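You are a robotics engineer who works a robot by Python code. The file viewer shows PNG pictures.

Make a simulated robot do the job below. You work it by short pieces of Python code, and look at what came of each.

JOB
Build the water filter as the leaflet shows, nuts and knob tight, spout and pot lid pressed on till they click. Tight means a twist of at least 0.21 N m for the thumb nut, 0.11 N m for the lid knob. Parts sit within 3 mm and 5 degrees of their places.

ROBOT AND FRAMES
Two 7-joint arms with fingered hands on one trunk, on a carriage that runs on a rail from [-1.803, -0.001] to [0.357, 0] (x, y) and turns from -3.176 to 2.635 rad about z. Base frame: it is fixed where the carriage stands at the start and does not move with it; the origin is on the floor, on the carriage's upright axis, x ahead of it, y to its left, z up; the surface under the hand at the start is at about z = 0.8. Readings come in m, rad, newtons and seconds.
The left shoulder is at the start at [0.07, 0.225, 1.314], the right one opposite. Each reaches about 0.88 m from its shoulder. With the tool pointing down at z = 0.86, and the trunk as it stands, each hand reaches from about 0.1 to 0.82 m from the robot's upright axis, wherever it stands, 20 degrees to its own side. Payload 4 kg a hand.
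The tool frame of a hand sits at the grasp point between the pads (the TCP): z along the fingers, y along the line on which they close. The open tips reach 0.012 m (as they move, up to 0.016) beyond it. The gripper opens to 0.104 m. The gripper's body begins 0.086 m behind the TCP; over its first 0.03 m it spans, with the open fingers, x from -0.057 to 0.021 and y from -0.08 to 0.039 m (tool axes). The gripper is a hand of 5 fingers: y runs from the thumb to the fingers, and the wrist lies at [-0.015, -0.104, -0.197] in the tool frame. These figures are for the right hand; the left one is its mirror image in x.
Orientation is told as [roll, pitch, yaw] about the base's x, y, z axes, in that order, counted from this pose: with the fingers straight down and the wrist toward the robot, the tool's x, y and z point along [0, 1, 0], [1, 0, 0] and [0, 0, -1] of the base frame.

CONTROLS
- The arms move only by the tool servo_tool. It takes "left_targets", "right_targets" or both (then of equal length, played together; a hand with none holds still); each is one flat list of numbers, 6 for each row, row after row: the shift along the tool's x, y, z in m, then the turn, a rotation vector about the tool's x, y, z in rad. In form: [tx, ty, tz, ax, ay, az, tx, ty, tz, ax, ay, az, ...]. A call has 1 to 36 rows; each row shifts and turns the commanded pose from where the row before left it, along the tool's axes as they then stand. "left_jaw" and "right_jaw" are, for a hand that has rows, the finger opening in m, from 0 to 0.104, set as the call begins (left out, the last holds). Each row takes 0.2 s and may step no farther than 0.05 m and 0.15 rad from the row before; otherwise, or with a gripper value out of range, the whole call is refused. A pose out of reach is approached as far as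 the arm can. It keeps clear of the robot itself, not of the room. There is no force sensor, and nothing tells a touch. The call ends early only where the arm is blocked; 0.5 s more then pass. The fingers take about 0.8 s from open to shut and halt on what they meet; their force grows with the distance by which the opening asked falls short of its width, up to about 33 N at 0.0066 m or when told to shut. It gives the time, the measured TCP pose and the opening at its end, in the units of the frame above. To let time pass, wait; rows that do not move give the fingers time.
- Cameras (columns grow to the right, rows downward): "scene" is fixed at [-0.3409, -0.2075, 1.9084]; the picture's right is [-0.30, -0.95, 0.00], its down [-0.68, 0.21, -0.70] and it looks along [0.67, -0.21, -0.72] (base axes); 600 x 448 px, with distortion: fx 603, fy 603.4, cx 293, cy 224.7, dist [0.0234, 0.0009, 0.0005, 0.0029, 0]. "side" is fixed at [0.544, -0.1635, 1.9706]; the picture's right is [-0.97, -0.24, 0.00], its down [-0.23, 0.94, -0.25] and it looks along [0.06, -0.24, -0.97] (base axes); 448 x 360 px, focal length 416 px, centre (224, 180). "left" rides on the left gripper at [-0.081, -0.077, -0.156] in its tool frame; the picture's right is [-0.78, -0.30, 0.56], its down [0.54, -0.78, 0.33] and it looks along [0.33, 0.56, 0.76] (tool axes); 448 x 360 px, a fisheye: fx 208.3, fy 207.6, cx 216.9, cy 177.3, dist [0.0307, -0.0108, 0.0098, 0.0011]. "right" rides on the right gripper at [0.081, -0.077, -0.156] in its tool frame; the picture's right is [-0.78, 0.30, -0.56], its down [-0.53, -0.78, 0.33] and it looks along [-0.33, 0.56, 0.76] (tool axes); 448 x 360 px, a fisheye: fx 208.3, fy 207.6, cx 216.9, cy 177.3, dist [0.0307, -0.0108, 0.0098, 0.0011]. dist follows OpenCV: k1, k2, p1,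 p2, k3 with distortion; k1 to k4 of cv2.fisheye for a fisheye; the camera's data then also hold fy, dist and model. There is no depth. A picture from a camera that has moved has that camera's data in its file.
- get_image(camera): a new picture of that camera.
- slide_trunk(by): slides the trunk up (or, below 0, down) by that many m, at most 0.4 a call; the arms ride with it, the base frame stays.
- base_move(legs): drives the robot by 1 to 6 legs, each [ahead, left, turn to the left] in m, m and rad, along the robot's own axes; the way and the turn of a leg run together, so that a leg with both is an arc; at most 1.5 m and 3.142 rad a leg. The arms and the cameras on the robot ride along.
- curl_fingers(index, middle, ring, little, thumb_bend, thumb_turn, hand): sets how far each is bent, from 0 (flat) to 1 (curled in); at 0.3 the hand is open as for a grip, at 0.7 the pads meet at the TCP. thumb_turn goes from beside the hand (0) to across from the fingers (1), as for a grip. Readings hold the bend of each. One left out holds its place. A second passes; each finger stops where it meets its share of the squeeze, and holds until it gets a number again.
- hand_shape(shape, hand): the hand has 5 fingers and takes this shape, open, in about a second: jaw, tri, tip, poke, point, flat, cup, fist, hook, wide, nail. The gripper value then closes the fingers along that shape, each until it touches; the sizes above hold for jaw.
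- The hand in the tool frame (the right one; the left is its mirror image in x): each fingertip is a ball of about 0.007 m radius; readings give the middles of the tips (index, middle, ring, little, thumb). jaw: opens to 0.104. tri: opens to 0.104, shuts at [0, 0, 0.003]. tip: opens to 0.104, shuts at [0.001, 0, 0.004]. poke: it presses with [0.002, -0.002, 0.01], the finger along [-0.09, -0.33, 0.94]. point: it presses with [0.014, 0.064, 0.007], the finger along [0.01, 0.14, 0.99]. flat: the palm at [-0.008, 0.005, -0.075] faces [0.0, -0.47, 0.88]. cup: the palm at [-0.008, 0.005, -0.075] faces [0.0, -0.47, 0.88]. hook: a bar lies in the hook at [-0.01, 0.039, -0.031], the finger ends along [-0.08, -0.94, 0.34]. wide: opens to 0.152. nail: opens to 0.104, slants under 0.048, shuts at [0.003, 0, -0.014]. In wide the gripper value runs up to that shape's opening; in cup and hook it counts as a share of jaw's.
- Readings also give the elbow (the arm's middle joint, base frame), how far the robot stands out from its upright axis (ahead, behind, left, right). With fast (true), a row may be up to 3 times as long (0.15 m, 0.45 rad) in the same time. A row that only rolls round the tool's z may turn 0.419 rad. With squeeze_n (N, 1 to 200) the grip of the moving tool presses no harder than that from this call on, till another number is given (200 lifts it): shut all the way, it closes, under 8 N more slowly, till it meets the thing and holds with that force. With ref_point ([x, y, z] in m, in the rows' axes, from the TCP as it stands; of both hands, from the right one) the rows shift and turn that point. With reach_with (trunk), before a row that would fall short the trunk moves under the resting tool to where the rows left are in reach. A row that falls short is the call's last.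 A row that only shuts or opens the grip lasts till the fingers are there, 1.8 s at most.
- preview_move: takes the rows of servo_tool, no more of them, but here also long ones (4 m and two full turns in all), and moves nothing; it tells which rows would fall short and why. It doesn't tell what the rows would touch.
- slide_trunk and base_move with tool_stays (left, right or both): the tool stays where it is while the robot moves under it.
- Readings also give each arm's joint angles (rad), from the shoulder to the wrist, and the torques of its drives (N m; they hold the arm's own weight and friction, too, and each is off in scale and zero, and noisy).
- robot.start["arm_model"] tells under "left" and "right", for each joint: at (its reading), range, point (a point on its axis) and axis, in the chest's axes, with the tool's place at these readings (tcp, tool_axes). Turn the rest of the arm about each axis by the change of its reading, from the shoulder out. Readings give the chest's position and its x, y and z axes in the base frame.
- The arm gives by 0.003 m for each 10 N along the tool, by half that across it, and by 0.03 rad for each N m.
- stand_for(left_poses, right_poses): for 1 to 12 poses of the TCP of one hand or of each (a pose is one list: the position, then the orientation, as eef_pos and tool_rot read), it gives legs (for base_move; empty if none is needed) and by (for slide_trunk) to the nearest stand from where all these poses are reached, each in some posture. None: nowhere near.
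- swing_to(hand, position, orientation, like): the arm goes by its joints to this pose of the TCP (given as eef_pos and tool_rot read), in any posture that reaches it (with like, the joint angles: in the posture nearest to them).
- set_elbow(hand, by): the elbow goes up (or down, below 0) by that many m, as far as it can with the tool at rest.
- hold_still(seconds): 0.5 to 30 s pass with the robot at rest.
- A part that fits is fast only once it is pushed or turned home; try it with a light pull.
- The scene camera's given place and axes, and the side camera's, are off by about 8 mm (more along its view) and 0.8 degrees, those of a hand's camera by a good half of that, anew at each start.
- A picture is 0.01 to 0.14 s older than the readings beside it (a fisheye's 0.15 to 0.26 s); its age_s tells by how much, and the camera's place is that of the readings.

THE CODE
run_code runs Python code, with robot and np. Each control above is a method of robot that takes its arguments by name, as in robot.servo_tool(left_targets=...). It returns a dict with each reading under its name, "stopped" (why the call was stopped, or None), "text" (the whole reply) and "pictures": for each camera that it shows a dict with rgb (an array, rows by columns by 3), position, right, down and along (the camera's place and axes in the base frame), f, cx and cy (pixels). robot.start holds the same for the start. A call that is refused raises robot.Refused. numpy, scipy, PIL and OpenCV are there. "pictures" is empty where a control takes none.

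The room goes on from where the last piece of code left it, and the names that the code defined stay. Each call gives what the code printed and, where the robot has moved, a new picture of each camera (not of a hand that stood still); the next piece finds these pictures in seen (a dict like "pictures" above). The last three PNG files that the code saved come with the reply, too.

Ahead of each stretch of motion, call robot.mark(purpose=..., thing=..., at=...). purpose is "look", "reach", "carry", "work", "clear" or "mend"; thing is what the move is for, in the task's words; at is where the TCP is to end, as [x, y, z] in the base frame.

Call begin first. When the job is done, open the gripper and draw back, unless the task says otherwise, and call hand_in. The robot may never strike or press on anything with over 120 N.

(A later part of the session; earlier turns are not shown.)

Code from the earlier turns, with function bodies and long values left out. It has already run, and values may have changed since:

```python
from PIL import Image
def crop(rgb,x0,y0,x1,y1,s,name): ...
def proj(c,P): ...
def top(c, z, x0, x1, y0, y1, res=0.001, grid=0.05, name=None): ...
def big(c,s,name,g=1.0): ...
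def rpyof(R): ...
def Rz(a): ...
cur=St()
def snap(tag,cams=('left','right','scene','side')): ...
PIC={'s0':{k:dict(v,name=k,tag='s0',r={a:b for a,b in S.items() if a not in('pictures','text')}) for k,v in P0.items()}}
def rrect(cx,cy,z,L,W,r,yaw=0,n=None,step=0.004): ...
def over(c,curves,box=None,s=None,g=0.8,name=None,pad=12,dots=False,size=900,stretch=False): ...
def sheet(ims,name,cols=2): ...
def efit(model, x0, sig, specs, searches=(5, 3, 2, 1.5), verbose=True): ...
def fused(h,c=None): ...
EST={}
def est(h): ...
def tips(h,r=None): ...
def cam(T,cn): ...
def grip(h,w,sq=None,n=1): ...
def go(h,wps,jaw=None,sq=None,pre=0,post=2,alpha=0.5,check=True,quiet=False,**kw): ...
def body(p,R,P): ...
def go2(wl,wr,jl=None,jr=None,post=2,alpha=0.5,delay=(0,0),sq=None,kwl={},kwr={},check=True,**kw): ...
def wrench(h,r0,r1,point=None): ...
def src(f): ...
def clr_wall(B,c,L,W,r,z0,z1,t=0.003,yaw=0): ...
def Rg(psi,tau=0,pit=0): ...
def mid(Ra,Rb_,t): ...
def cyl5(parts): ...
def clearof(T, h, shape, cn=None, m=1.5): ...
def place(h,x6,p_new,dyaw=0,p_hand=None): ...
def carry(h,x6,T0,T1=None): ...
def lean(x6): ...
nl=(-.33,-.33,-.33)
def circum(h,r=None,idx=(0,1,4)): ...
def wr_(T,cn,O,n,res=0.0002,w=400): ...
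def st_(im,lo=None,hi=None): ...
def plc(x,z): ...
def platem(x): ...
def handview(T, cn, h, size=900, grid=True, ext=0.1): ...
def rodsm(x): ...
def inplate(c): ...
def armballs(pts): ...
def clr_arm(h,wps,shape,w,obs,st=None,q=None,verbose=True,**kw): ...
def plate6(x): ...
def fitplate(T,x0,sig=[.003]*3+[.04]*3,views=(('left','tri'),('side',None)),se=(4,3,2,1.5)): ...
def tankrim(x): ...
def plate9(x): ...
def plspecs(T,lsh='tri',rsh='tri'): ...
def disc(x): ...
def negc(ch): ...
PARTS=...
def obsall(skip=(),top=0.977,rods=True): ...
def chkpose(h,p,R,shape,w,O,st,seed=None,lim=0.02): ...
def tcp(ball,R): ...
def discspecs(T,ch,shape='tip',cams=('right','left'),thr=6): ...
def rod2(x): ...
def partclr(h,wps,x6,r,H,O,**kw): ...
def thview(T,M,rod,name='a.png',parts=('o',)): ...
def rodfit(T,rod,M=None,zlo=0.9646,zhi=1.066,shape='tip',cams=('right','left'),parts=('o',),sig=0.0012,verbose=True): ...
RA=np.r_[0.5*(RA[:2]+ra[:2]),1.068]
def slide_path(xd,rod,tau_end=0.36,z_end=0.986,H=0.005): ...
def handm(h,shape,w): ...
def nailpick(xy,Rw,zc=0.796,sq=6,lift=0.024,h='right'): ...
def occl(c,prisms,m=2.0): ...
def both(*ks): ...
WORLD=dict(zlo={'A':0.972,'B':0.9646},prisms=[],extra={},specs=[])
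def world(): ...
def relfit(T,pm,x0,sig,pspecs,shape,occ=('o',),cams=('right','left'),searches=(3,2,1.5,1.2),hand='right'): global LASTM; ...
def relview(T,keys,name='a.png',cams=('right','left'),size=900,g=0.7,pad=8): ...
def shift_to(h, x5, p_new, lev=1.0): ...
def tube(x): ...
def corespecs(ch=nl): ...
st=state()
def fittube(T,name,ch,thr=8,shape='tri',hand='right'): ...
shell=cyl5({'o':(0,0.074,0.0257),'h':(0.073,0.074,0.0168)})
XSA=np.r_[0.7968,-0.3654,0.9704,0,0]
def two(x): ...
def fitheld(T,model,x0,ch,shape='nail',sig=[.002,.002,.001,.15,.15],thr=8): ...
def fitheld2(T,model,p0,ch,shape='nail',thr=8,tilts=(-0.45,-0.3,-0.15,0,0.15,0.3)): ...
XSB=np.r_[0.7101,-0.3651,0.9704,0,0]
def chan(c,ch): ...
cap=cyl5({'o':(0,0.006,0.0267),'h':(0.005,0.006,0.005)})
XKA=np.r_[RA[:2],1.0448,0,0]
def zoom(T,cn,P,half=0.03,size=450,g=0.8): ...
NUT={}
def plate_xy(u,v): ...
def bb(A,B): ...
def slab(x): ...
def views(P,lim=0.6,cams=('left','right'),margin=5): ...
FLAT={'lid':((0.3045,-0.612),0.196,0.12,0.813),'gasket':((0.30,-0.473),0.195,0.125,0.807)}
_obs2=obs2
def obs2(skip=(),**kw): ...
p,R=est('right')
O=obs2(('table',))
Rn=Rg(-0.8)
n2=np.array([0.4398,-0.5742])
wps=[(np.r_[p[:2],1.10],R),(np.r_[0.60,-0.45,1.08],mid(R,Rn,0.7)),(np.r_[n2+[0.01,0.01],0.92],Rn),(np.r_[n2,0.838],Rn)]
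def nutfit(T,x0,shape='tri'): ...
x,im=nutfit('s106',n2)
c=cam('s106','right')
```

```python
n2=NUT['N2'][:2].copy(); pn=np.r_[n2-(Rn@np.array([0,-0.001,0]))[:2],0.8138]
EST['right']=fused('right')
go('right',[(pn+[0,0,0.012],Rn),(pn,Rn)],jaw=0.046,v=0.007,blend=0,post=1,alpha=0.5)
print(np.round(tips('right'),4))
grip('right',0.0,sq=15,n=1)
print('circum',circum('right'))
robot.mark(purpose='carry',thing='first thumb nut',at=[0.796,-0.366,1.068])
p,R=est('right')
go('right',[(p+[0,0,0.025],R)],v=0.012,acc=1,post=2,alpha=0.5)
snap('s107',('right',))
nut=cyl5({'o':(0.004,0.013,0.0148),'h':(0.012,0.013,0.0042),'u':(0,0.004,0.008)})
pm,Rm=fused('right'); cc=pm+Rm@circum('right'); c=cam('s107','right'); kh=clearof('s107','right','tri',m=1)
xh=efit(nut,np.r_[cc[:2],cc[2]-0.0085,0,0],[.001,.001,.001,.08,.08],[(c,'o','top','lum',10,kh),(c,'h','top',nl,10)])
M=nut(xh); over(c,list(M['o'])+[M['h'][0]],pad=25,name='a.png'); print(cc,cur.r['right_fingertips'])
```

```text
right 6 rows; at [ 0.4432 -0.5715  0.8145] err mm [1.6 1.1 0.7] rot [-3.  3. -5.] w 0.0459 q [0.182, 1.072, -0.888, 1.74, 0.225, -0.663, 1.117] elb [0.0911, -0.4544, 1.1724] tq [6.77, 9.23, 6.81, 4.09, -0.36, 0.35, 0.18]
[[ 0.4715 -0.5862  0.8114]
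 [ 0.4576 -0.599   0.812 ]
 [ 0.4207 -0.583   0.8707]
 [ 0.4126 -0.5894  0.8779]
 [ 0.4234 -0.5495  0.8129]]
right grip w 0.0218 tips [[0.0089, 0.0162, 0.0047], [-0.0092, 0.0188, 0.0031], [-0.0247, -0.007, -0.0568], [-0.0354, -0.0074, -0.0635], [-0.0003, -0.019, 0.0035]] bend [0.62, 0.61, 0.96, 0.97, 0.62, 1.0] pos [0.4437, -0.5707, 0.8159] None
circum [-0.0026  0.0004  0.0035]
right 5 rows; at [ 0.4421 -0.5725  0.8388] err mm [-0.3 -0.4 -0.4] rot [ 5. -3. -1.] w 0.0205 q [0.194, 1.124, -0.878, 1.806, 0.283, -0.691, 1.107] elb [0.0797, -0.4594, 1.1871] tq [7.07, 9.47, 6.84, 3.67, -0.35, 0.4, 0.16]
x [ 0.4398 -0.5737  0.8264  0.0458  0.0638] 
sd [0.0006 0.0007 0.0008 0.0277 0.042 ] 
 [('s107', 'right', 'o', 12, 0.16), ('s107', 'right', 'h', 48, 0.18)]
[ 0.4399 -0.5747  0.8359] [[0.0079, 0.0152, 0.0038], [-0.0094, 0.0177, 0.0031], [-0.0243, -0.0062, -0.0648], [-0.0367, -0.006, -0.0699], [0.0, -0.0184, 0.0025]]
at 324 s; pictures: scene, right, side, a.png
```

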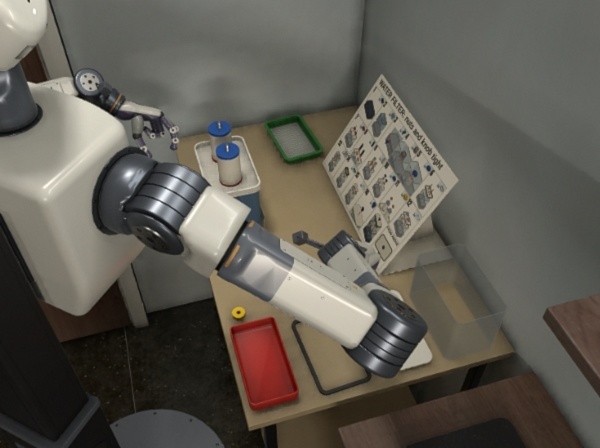

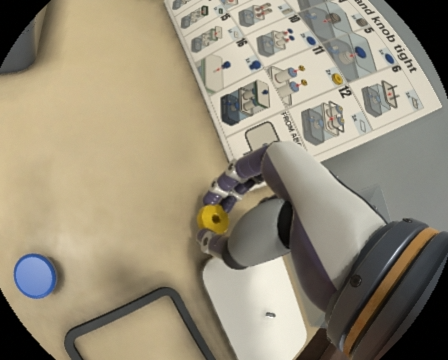

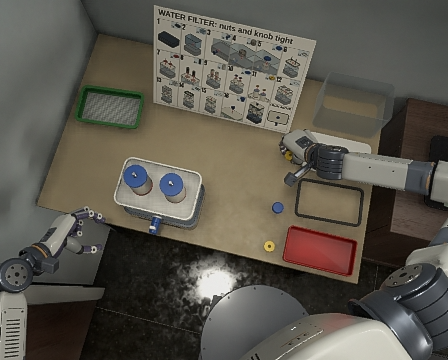

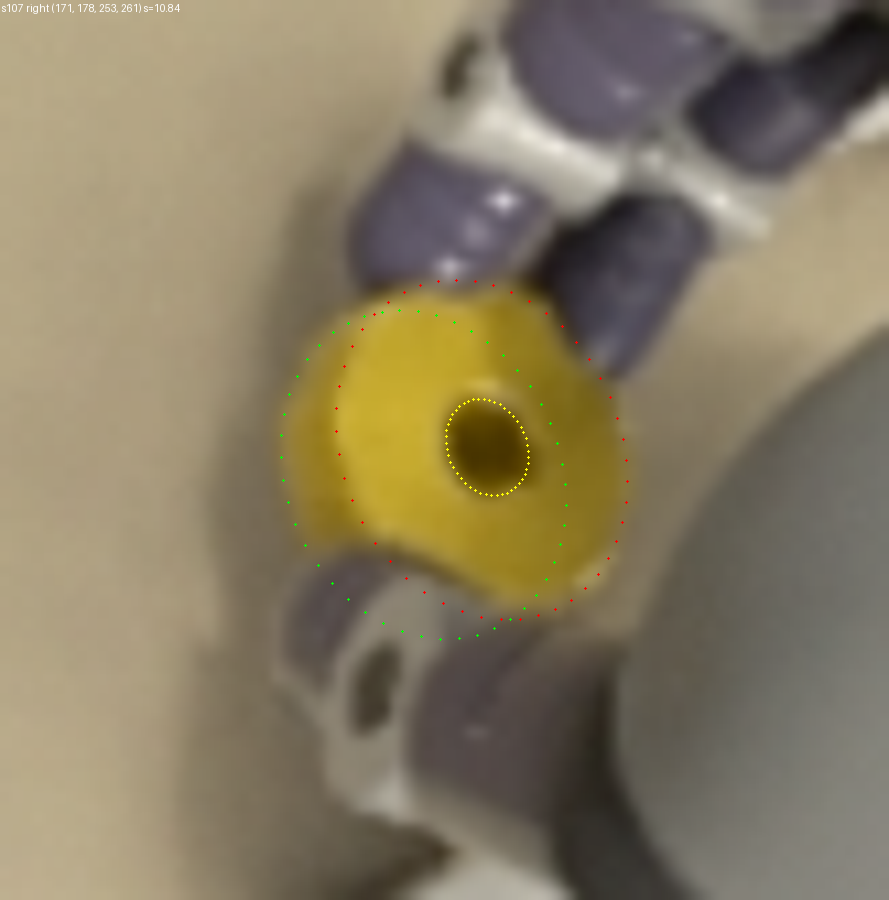

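```python
del PARTS['N2']
xh[3:]*=0.5
p,R=est('right'); O=obs2(('table',))
pA,RA_=place('right',np.r_[xh,0],np.r_[RA[:2],1.075],dyaw=0.9)
wr=[(p+[0,0,0.07],R),(np.r_[0.60,-0.50,1.07],mid(R,RA_,0.5)),(pA+[-0.05,-0.045,0.025],RA_),(pA+[0,0,0.015],RA_),(pA,RA_)]
q=clr_arm('right',wr,'tri',0.022,O,blend=0.03)
partclr('right',wr,xh,0.015,0.013,O,blend=0.03)
RH=Rg(-np.pi/2-0.007,-0.66); ball=np.r_[plate_xy(0.072,0.0602),0.9738]; pH=ball-RH@np.array([-0.001,0,0.004])
pl,Rl=est('left'); print(pl,rpyof(Rl))
wl=[(pH+[0.02,0.03,0.04],mid(Rl,RH,0.8)),(pH+[0.003,0,0.028],RH),(pH+[0,0,0.012],RH)]
q=clr_arm('left',wl+[(pH,RH)],'tip',0.022,O,blend=0.01)
print(chkpose('left',pl,Rl,'tip',0.104,O,st,lim=0.04))
print(rpyof(RA_))
```

```text
right ikerr 0.000 qend [ 1.17  0.4  -1.23  1.66  1.   -1.12  0.35] q6 max 1.20 q4 max 2.11 elb [ 0.39 -0.5   1.22] {'rodA': (0.015, 60, array([ 0.796, -0.363,  1.087])), 'stA': (0.025, 60, array([ 0.796, -0.363,  1.087])), 'lid': (0.036, 60, array([ 0.442, -0.572,  0.849]))}
part {'rodA': (0.013, array([ 0.796, -0.363,  1.087])), 'stA': (0.022, array([ 0.796, -0.363,  1.087])), 'lid': (0.029, array([ 0.442, -0.572,  0.844]))}
[ 0.8652 -0.2246  0.9656] [-0.6484  0.0007 -1.297 ]
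left ikerr 0.000 qend [ 0.74  0.52 -0.76  1.24  1.65 -1.22 -0.33] q6 max 1.23 q4 max 1.49 elb [0.82 0.09 1.13] {'asm': (0.008, 21, array([ 0.829, -0.306,  0.976])), 'floor': (0.003, 8, array([ 0.829, -0.306,  0.976])), 'rodA': (0.036, 5, array([ 0.829, -0.306,  0.976])), 'stA': (0.013, 5, array([ 0.829, -0.306,  0.976]))}
('ik 0.000', array([ 0.57,  0.84, -0.78,  1.5 ,  1.73, -0.93, -0.18]), array([0.83, 0.2 , 1.15]), {'asm': (0.033, 8), 'floor': (0.033, 8)})
[ 0.0106 -0.0369  0.096 ]
at 324 s; pictures: none, as the robot has not moved
```

```python
robot.mark(purpose='reach',thing="plate's rim, to steady the filter",at=[float(v) for v in pH])
cur.r=robot.hand_shape(shape='tip',hand='left')
robot.mark(purpose='carry',thing='first thumb nut',at=[0.796,-0.366,1.075])
go2(wl,wr,jl=0.024,post=3,alpha=0.5,delay=(5,0),kwl=dict(v=0.015,blend=0.01),kwr=dict(blend=0.03,slow_end=0.25))
snap('s108')
XKB=np.r_[0.7099,-0.3655,1.0448,0,0]
WORLD['prisms']=[shell(XSA)['o'],shell(XSB)['o'],cap(XKA)['o'],cap(XKB)['o']]
cap=cyl5({'o':(0,0.0065,0.0267),'h':(0.0055,0.0065,0.005)})
WORLD['extra']={'kA':cap(XKA)['o'],'kB':cap(XKB)['o']}; WORLD['specs']=[('kA','sil','bn',10),('kB','sil','bn',10)]
x0=lean(carry('right',xh,'s107','s108')); print(x0)
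NSP=[('o','sil','yn',10),('h','top',nl,10)]
x5=relfit('s108',nut,x0,[.002,.002,.0015,.06,.06],NSP,'tri',searches=(4,3,2,1.5,1.2))
print('off mm',np.round(1000*(x5[:3]-np.r_[RA[:2],1.068]),1),circum('right'))
relview('s108',['o','u','h','rodA','kA'],pad=10,g=0.7)
big(cam('s108','left'),3,'b.png')
```

```text
left 18 rows; at [ 0.8281 -0.3047  0.9888] err mm [-0.7  0.9  0.4] rot [ 2. -3.  6.] w 0.0239 q [0.805, 0.59, -0.89, 1.292, 1.742, -1.143, -0.295] elb [0.8434, 0.0959, 1.1518] tq [17.48, 4.04, 5.3, 2.7, 0.9, 0.37, 0.2]
right 18 rows; at [ 0.7936 -0.3609  1.087 ] err mm [-2.6  2.2 -0.5] rot [ 0. -5. -3.] w 0.0204 q [1.033, 0.36, -1.059, 1.688, 0.908, -1.227, 0.276] elb [0.3912, -0.4805, 1.1883] tq [16.19, -1.08, 7.78, 4.26, -0.12, 0.82, 0.2]
[ 0.7936 -0.3633  1.0745  0.0003 -0.0045]
s108 part [ 0.7948 -0.3647  1.0728  0.0283  0.0024] cam d [-0.1  0.6  1.3  1.7  0.7  1.2 -0.2  0.4  0.1  0.8 -1.5  0.1]
off mm [-1.4  0.8  4.8] [-0.0033  0.      0.0029]
at 329 s; pictures: scene, right, left, side, a.png, b.png
```

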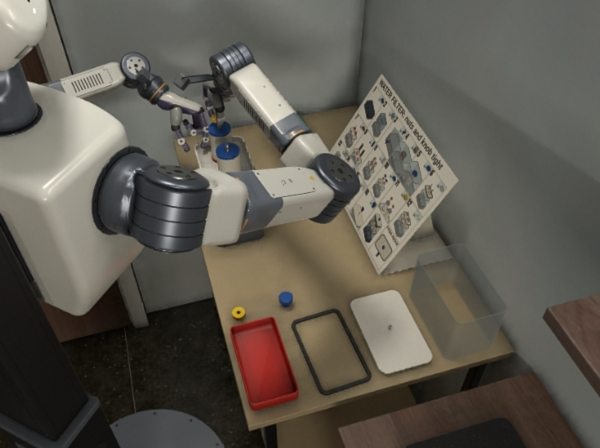

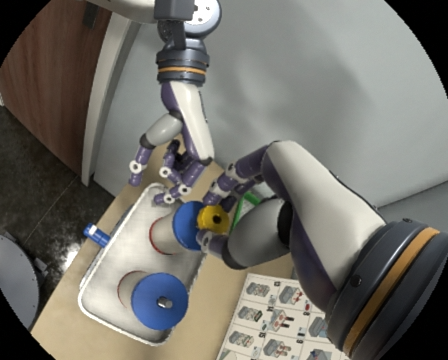

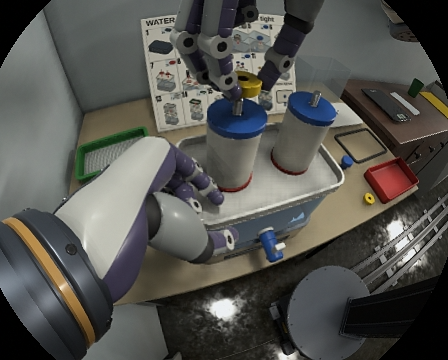

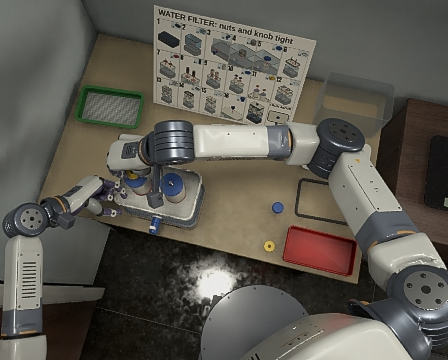

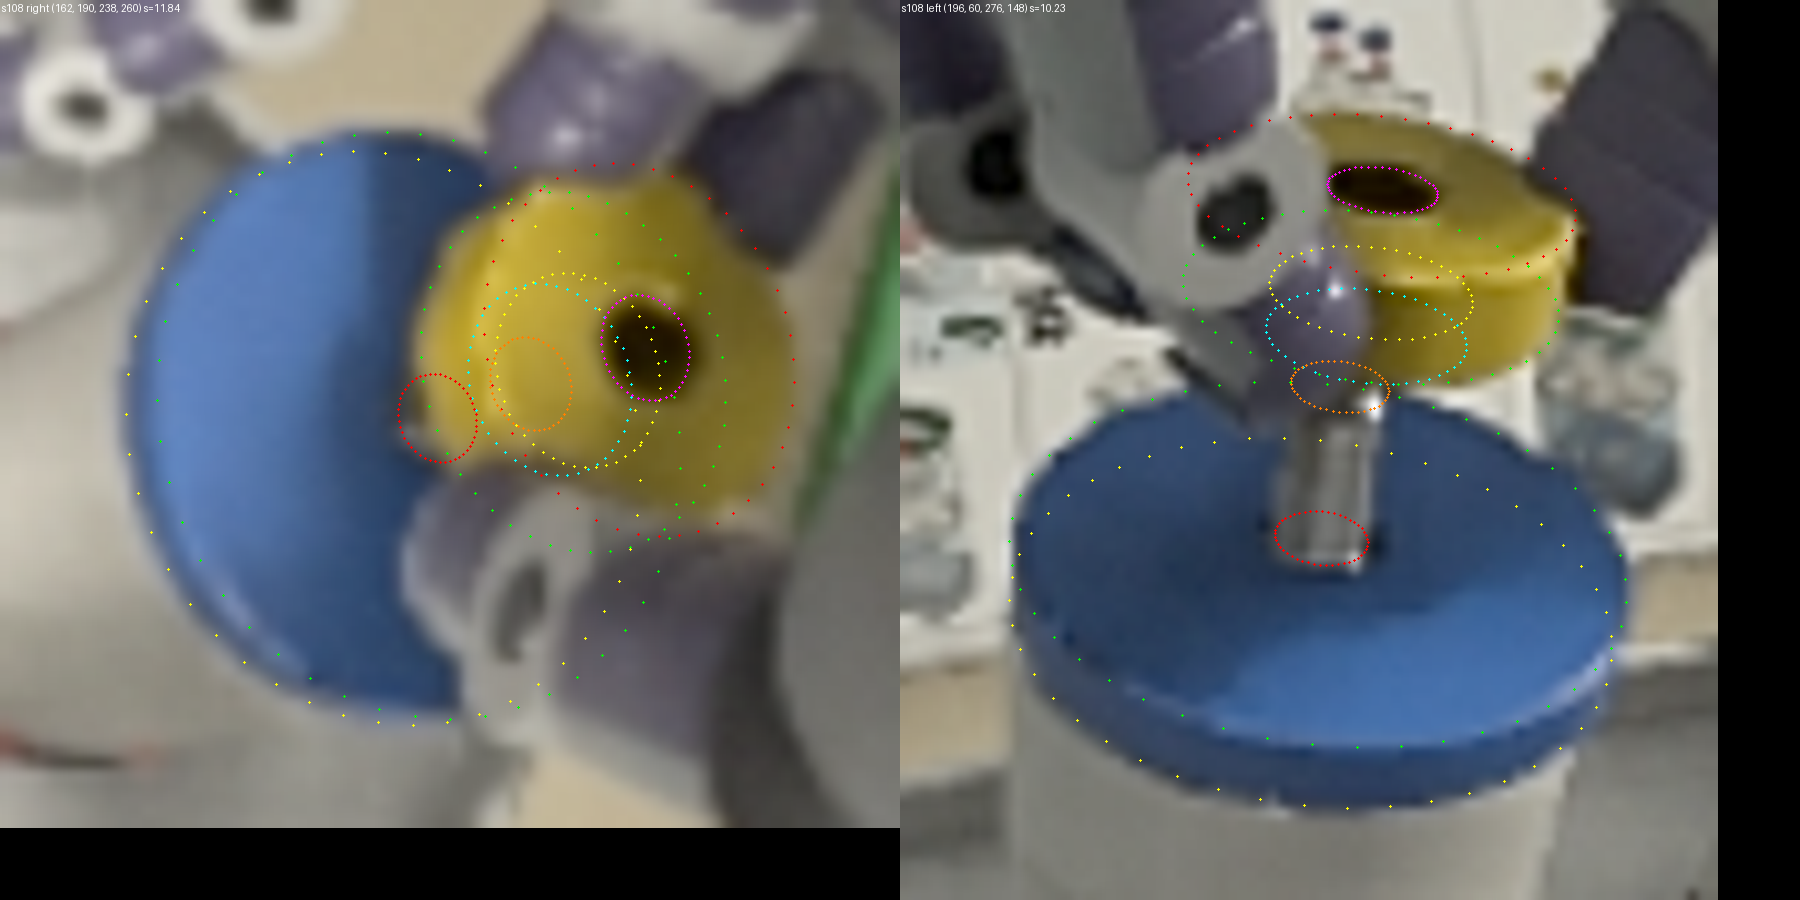

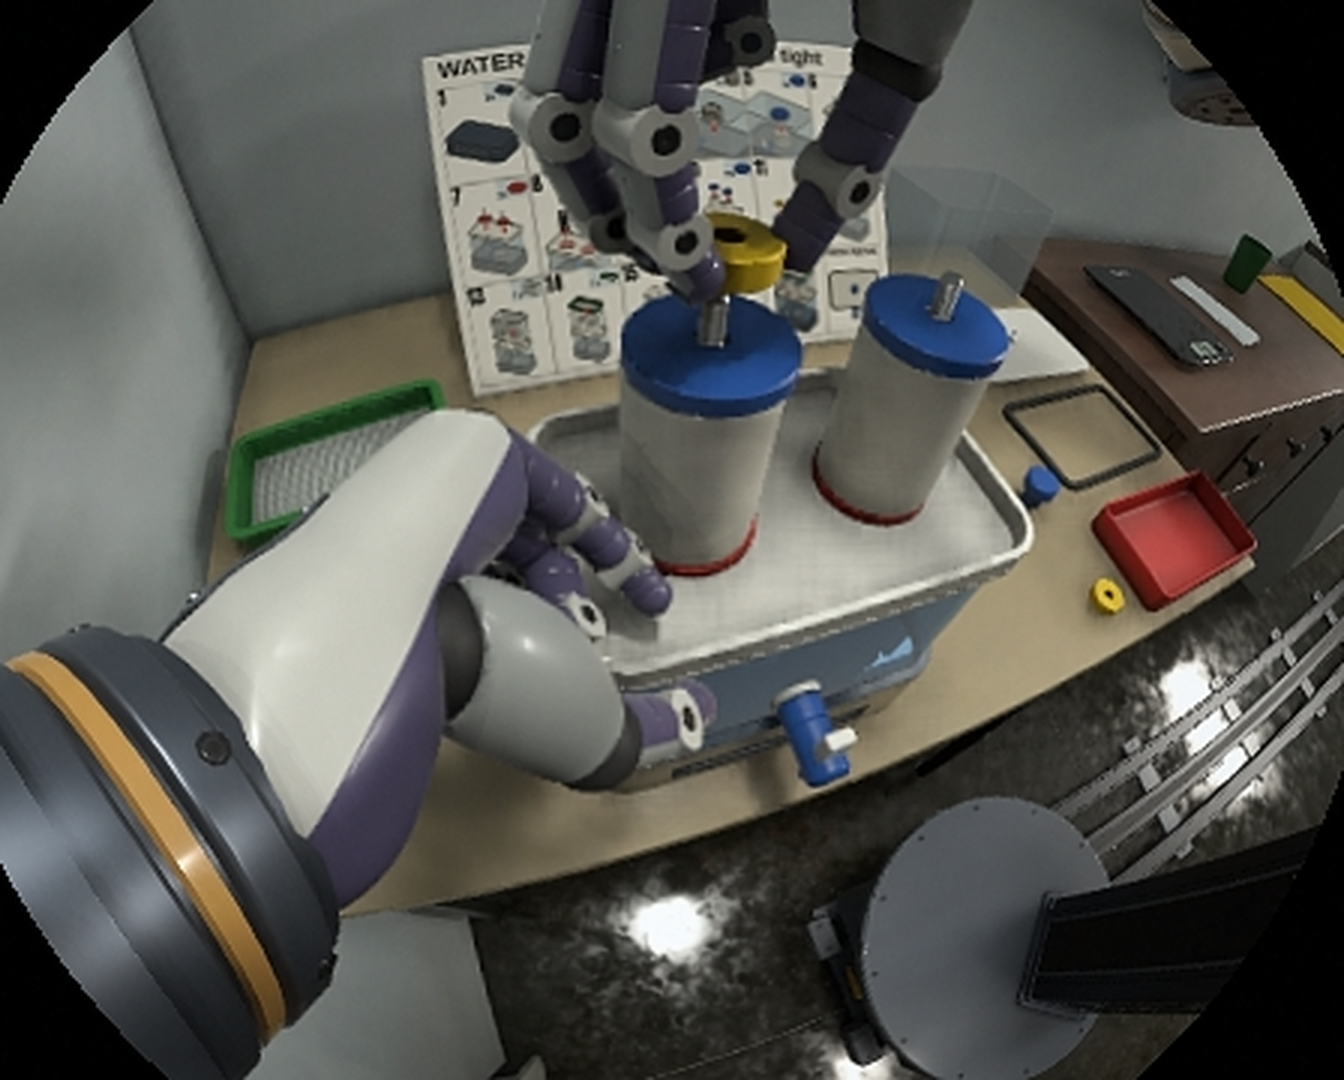

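```python
robot.mark(purpose='reach',thing="plate's rim, to steady the filter",at=[float(v) for v in pH])
rl0=cur.r
go('left',[(pH+[0,-0.0004,0],RH)],v=0.006,post=1,alpha=0.5)
print(wrench('left',rl0,cur.r), np.round(tips('left')[[0,4]],4))
grip('left',0.0,sq=18,n=2)
print(wrench('left',rl0,cur.r), np.round(tips('left')[[0,4]],4))
snap('s109',('left','right'))
x5=relfit('s109',nut,x5,[.002,.002,.0015,.06,.06],NSP,'tri',searches=(3,2,1.5,1.2))
print('off mm',np.round(1000*(x5[:3]-np.r_[RA[:2],1.068]),1))
relview('s109',['o','u','h','rodA','kA'],pad=10,g=0.7)
big(cam('s109','left'),3,'b.png')
```

```text
left 5 rows; at [ 0.8281 -0.3054  0.9773] err mm [-0.7  0.7  1. ] rot [ 2. -3. -2.] w 0.0239 q [0.796, 0.571, -0.892, 1.255, 1.742, -1.145, -0.335] elb [0.8382, 0.0925, 1.1475] tq [17.12, 3.05, 5.48, 3.52, 0.9, 0.56, 0.08]
[-1.14 -1.33 -0.07 -0.05 -0.2  -0.02] [[ 0.8258 -0.3246  0.9753]
 [ 0.8264 -0.2844  0.976 ]]
left grip w 0.0002 tips [[-0.0023, 0.0064, 0.0044], [0.009, -0.0037, -0.0532], [0.0249, -0.0067, -0.0595], [0.0354, -0.0075, -0.0658], [0.0003, -0.0055, 0.0025]] bend [0.7, 0.97, 0.98, 0.99, 0.7, 1.0] pos [0.8283, -0.3051, 0.9757] None
[-0.14 -0.99  1.76 -0.2  -0.07 -0.09] [[ 0.8237 -0.3115  0.9736]
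 [ 0.8271 -0.2996  0.9735]]
s109 part [ 0.7951 -0.3658  1.0737  0.0269  0.0203] cam d [-0.4  0.   1.3  1.   1.  -0.3 -0.7  0.1  0.8 -0.6 -1.2 -0.1]
off mm [-1.  -0.3  5.7]
at 332 s; pictures: scene, left, side, a.png, b.png
```

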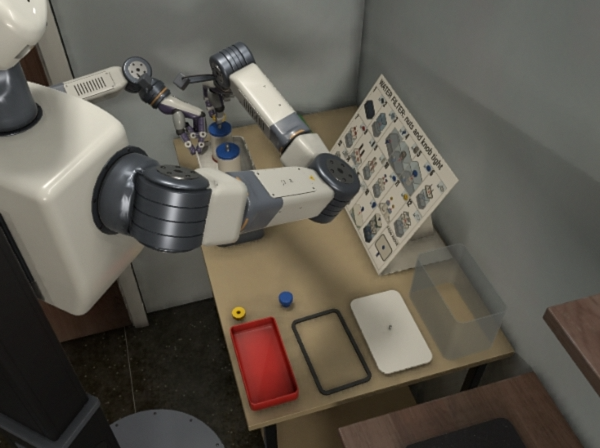

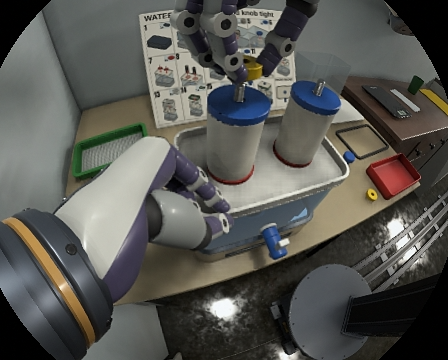

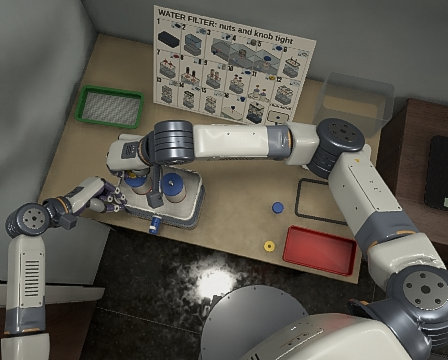

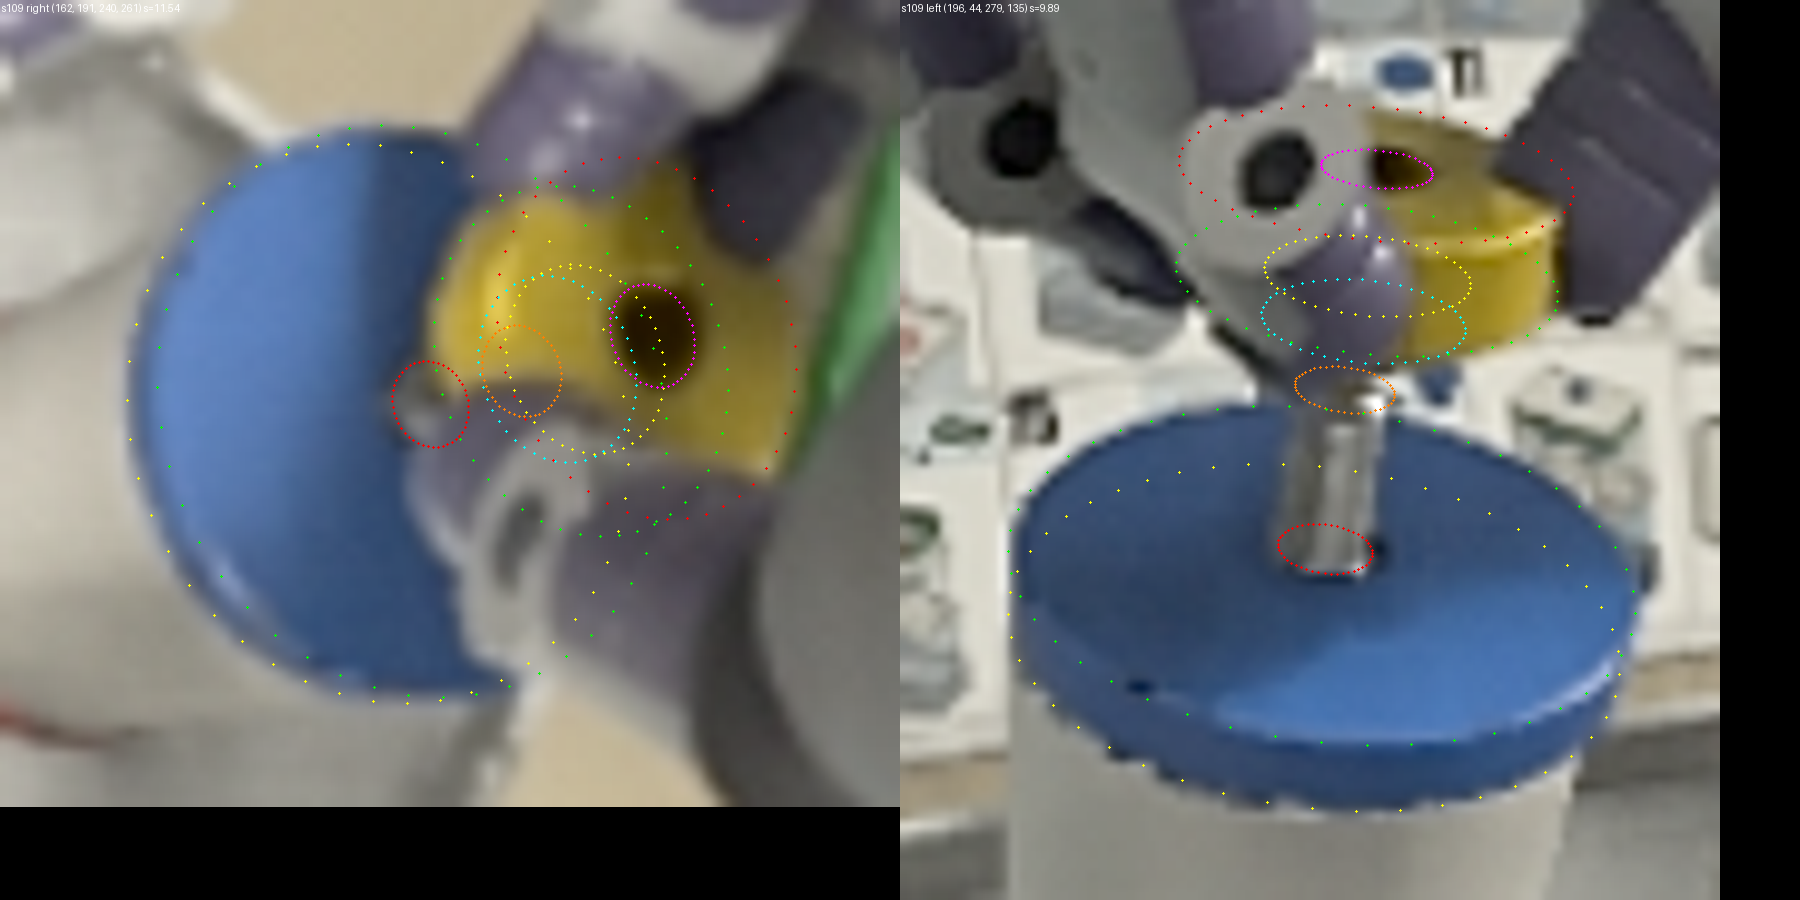

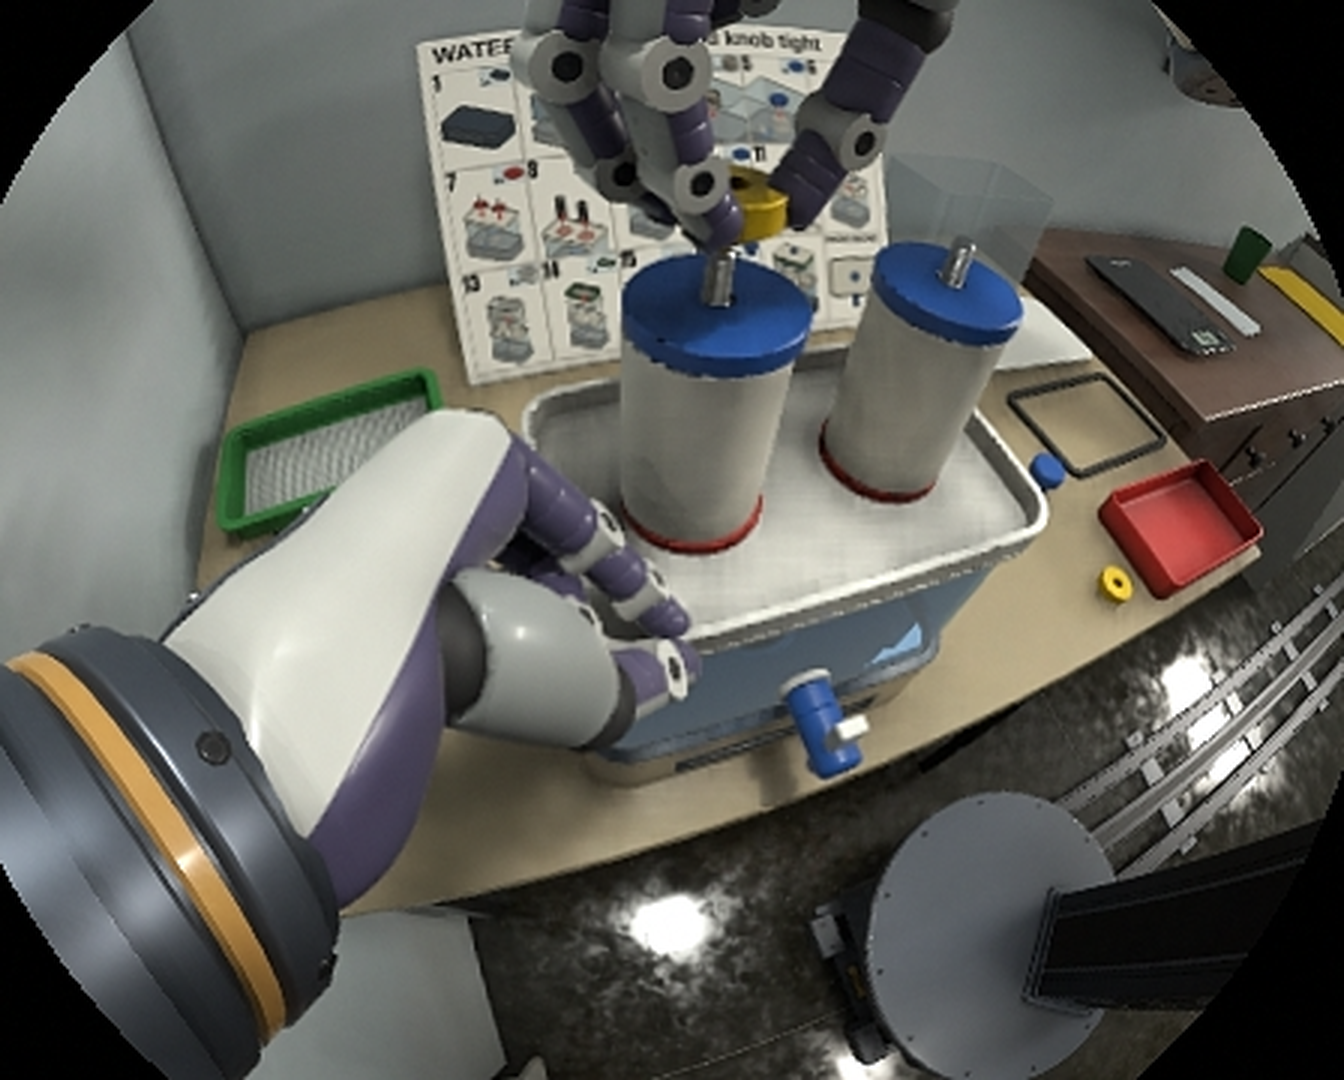

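```python
for T in ('s107','s108','s109'):
    r=PIC[T]['right']['r']; print(T,r['time_s'],r['right_gripper_width'],r['right_bend'],r['right_fingertips'],r['right_eef_pos'])
print(cur.r['text'])
sheet([Image.fromarray(cam(T,'left')['rgb']).crop((170,0,310,120)).resize((840,720),Image.BICUBIC) for T in ('s108','s109')]+[Image.fromarray(cam(T,'right')['rgb']).crop((160,160,300,280)).resize((840,720),Image.BICUBIC) for T in ('s108','s109')],'a.png')
```

```text
s107 323.8 0.0205 [0.63, 0.62, 1.0, 1.0, 0.62, 1.0] [[0.0079, 0.0152, 0.0038], [-0.0094, 0.0177, 0.0031], [-0.0243, -0.0062, -0.0648], [-0.0367, -0.006, -0.0699], [0.0, -0.0184, 0.0025]] [0.4423, -0.5718, 0.8377]
s108 329.1 0.0204 [0.64, 0.62, 1.0, 1.0, 0.62, 1.0] [[0.0084, 0.0146, 0.004], [-0.0094, 0.0177, 0.0031], [-0.0248, -0.0041, -0.0653], [-0.0374, -0.0063, -0.0702], [0.0, -0.0184, 0.0025]] [0.7933, -0.3611, 1.0873]
s109 332.1 0.0191 [0.68, 0.64, 1.0, 1.0, 0.63, 1.0] [[0.0078, 0.0116, 0.0032], [-0.0101, 0.0157, 0.0033], [-0.0254, -0.0039, -0.0661], [-0.0362, -0.0066, -0.0713], [0.0013, -0.0135, 0.0017]] [0.7934, -0.3613, 1.0873]
time_s: 332.1
left_eef_pos: [0.8283, -0.3051, 0.9757]
left_tool_rot: [-0.657, 0.001, -1.58]
left_gripper_width: 0.0002
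left_shape: tip
left_bend: [0.7, 0.97, 0.98, 0.99, 0.7, 1.0]
left_fingertips: [[-0.0023, 0.0064, 0.0044], [0.009, -0.0037, -0.0532], [0.0249, -0.0067, -0.0595], [0.0354, -0.0075, -0.0658], [0.0003, -0.0055, 0.0025]]
left_joint angles: [0.796, 0.572, -0.892, 1.255, 1.74, -1.143, -0.333]
left_joint torques: [18.04, 3.18, 6.44, 3.49, 1.25, 0.67, 0.06]
left_elbow: [0.8382, 0.0925, 1.1475]
right_eef_pos: [0.7934, -0.3613, 1.0873]
right_tool_rot: [0.01, -0.042, 0.093]
right_gripper_width: 0.0191
right_shape: tri
right_bend: [0.68, 0.64, 1.0, 1.0, 0.63, 1.0]
right_fingertips: [[0.0078, 0.0116, 0.0032], [-0.0101, 0.0157, 0.0033], [-0.0254, -0.0039, -0.0661], [-0.0362, -0.0066, -0.0713], [0.0013, -0.0135, 0.0017]]
right_joint angles: [1.033, 0.361, -1.058, 1.688, 0.908, -1.227, 0.278]
right_joint torques: [16.69, -1.43, 7.69, 3.99, -0.17, 0.8, 0.21]
right_elbow: [0.3927, -0.4841, 1.1875]
left joints allow a turn about the tool's z of: [0.873, -2.094]
trunk travel left (down, up): [-0.839, 0.101]
robot x, y, heading: [0.3533, 0.0007, -0.75]
stands out: [0.644, 1.826, 0.476, 1.715]
chest position: [0.3556, 0.0005, 1.3446]
chest axes: [[0.7316, -0.6818, -0.0002], [0.6818, 0.7316, -0.0001], [0.0002, 0.0, 1.0]]
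at 332 s; pictures: a.png
```

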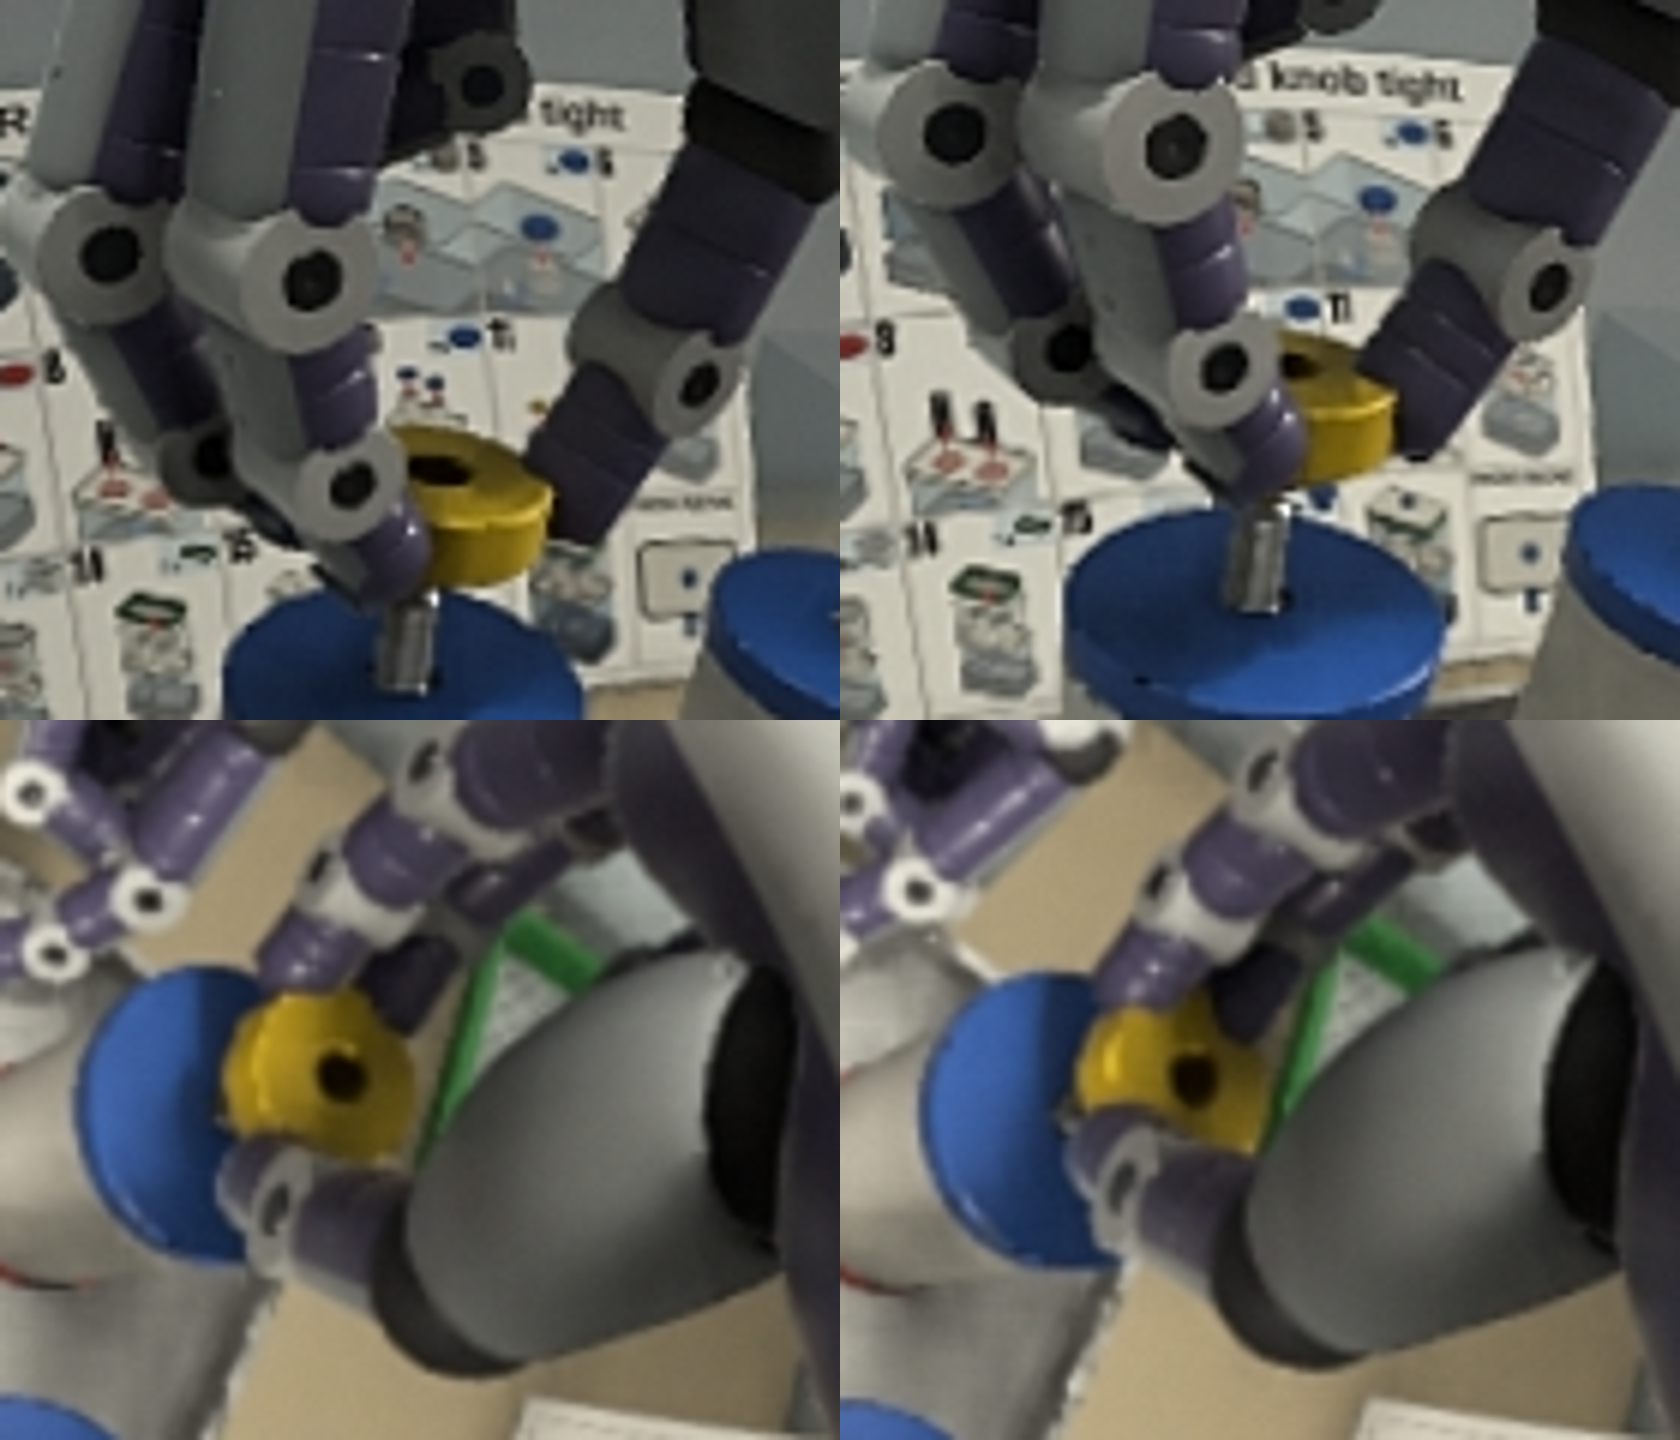

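```python
robot.mark(purpose='carry',thing='first thumb nut',at=[0.796,-0.364,1.075])
p1,R1=shift_to('right',np.r_[0.7949,-0.3652,1.0732,0.028,0.01],np.r_[RA[:2],1.0705],lev=0.7)
go('right',[(p1,R1)],sq=9,v=0.003,w=0.02,acc=1,post=3,alpha=0)
print(cur.r['right_fingertips'],cur.r['left_fingertips'])
snap('s110',('left','right'))
x0=lean(carry('right',x5,'s109','s110'))
x5=relfit('s110',nut,x0,[.002,.002,.0015,.06,.06],NSP,'tri',searches=(3,2,1.5,1.2))
print('off mm',np.round(1000*(x5[:3]-np.r_[RA[:2],1.068]),1))
relview('s110',['o','u','h','rodA','kA'],pad=10,g=0.7)
```

```text
right 5 rows; at [ 0.7958 -0.3619  1.0837] err mm [-0.2  0.2 -0.7] rot [ 0.  1. -3.] w 0.0178 q [1.033, 0.358, -1.068, 1.688, 0.887, -1.223, 0.278] elb [0.3896, -0.4809, 1.1856] tq [16.23, -1.7, 7.54, 3.8, -0.12, 0.77, 0.22]
[[0.0088, 0.0106, 0.0022], [-0.0101, 0.0157, 0.0033], [-0.0254, -0.0039, -0.0661], [-0.0362, -0.0066, -0.0713], [0.0007, -0.0142, 0.0024]] [[-0.0023, 0.0064, 0.0044], [0.0095, -0.0022, -0.0591], [0.0249, -0.0046, -0.0655], [0.037, -0.0051, -0.0701], [0.0003, -0.0055, 0.0025]]
s110 part [ 0.7967 -0.3677  1.0706 -0.0175  0.0037] cam d [-0.   0.3  1.   1.3  0.1 -0.  -0.4  0.2  0.7 -0.2 -1.5 -0.6]
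off mm [ 0.6 -2.1  2.6]
at 333 s; pictures: scene, side, a.png
```

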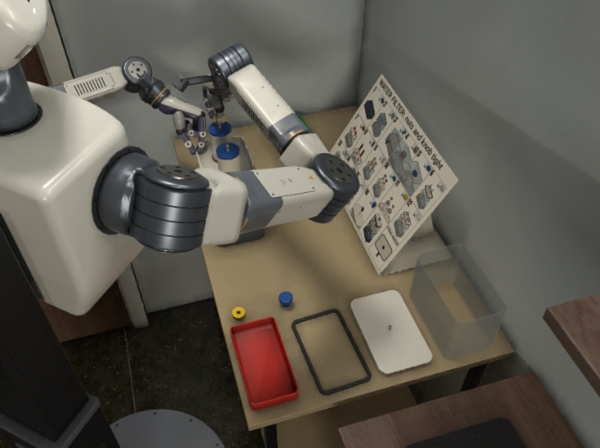

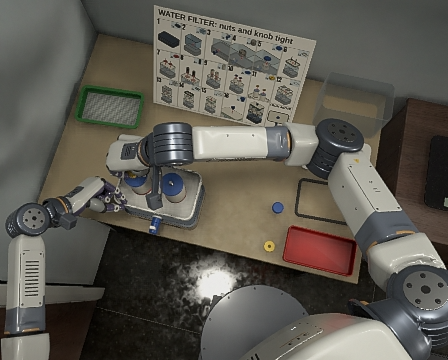

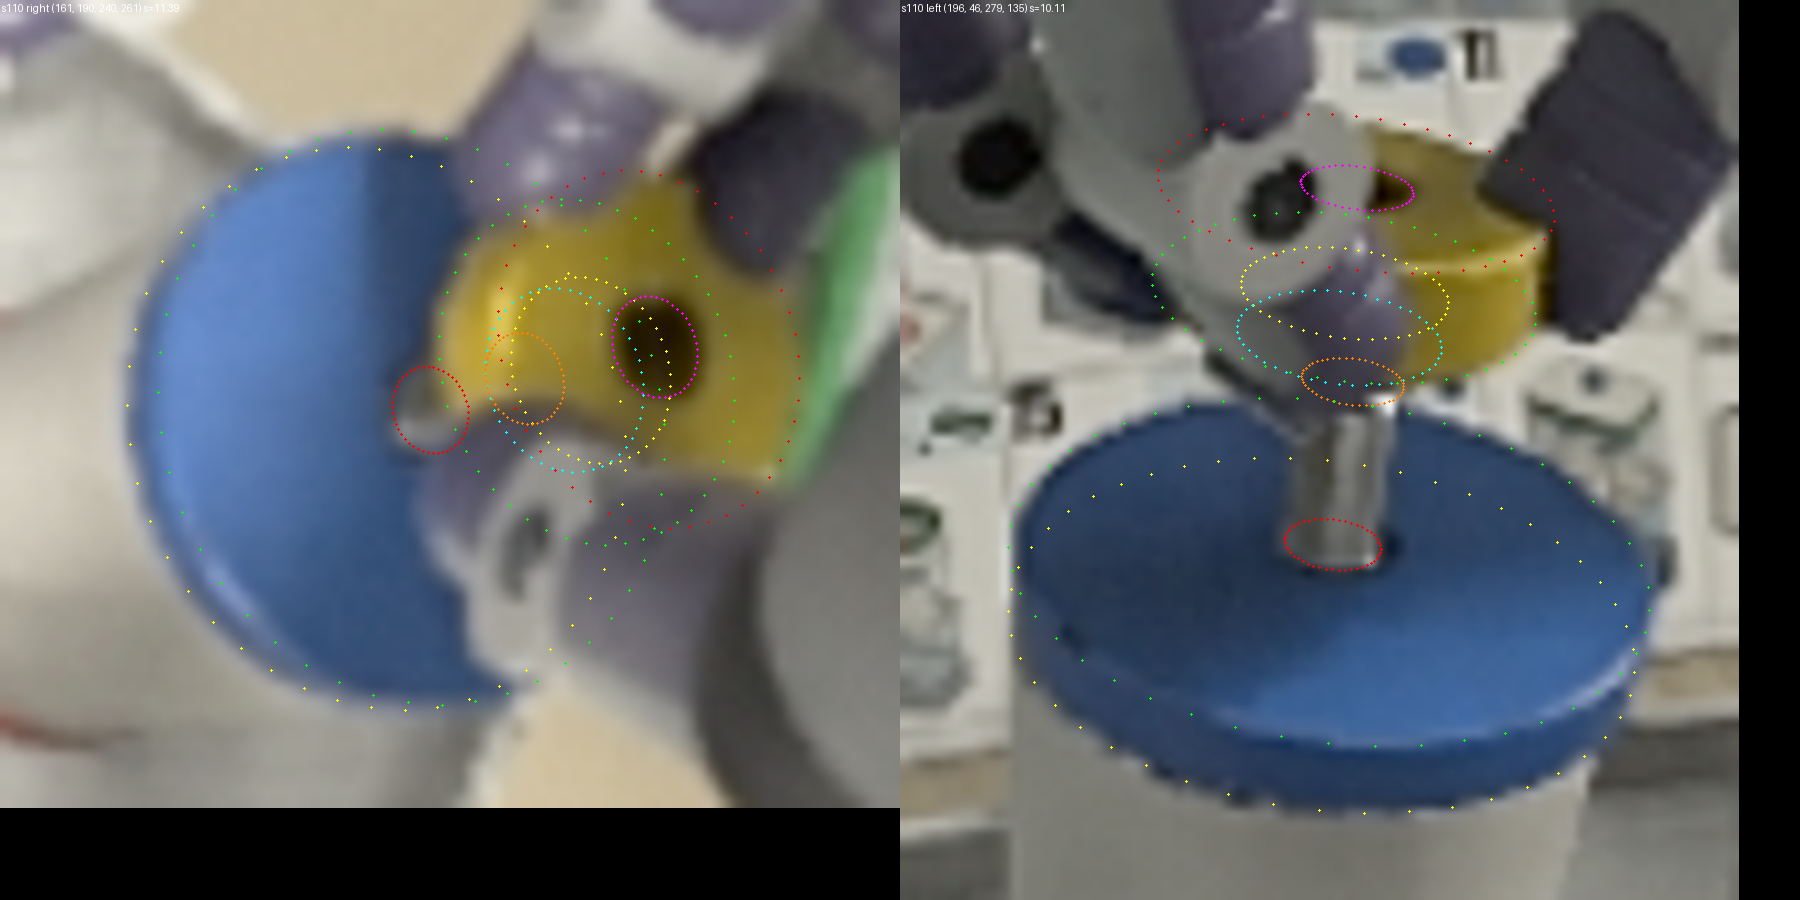

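```python
r0=cur.r
p1,R1=shift_to('right',x5,np.r_[RA[:2],1.0700],lev=0.3)
go('right',[(p1,R1),(p1+[0,0,-0.006],R1)],v=0.002,w=0.02,acc=1,blend=0,post=2,alpha=0)
print(wrench('right',r0,cur.r),cur.r['right_fingertips'])
snap('s111',('left','right'))
x0=lean(carry('right',x5,'s110','s111')); print(x0)
x5b=relfit('s111',nut,x0,[.002,.002,.0025,.06,.06],NSP,'tri',searches=(3,2,1.5,1.2))
print('off mm',np.round(1000*(x5b[:3]-np.r_[RA[:2],1.068]),1))
relview('s111',['o','u','h','rodA','kA'],pad=10,g=0.7)
```

```text
right 7 rows; at [ 0.7952 -0.3602  1.0787] err mm [-0.2 -0.1  0.8] rot [-6.  2. -3.] w 0.0172 q [1.023, 0.356, -1.073, 1.688, 0.876, -1.216, 0.281] elb [0.3921, -0.4798, 1.1825] tq [16.52, -1.06, 7.5, 4.16, -0.19, 0.79, 0.2]
[-0.82 -0.06  0.41 -0.05 -0.13 -0.02] [[0.0073, 0.0113, 0.0037], [-0.0081, 0.0158, 0.0026], [-0.0254, -0.0039, -0.0661], [-0.0362, -0.0066, -0.0713], [-0.0012, -0.017, 0.0028]]
[ 0.7961 -0.366   1.0656 -0.0179  0.0039]
s111 part [ 0.7955 -0.3654  1.0645 -0.0196  0.0124] cam d [-0.1 -0.1  1.7  0.3  0.3 -0.3 -0.6  0.3  0.5 -0.5 -1.5 -0.5]
off mm [-0.6  0.2 -3.5]
at 335 s; pictures: scene, right, side, a.png
```

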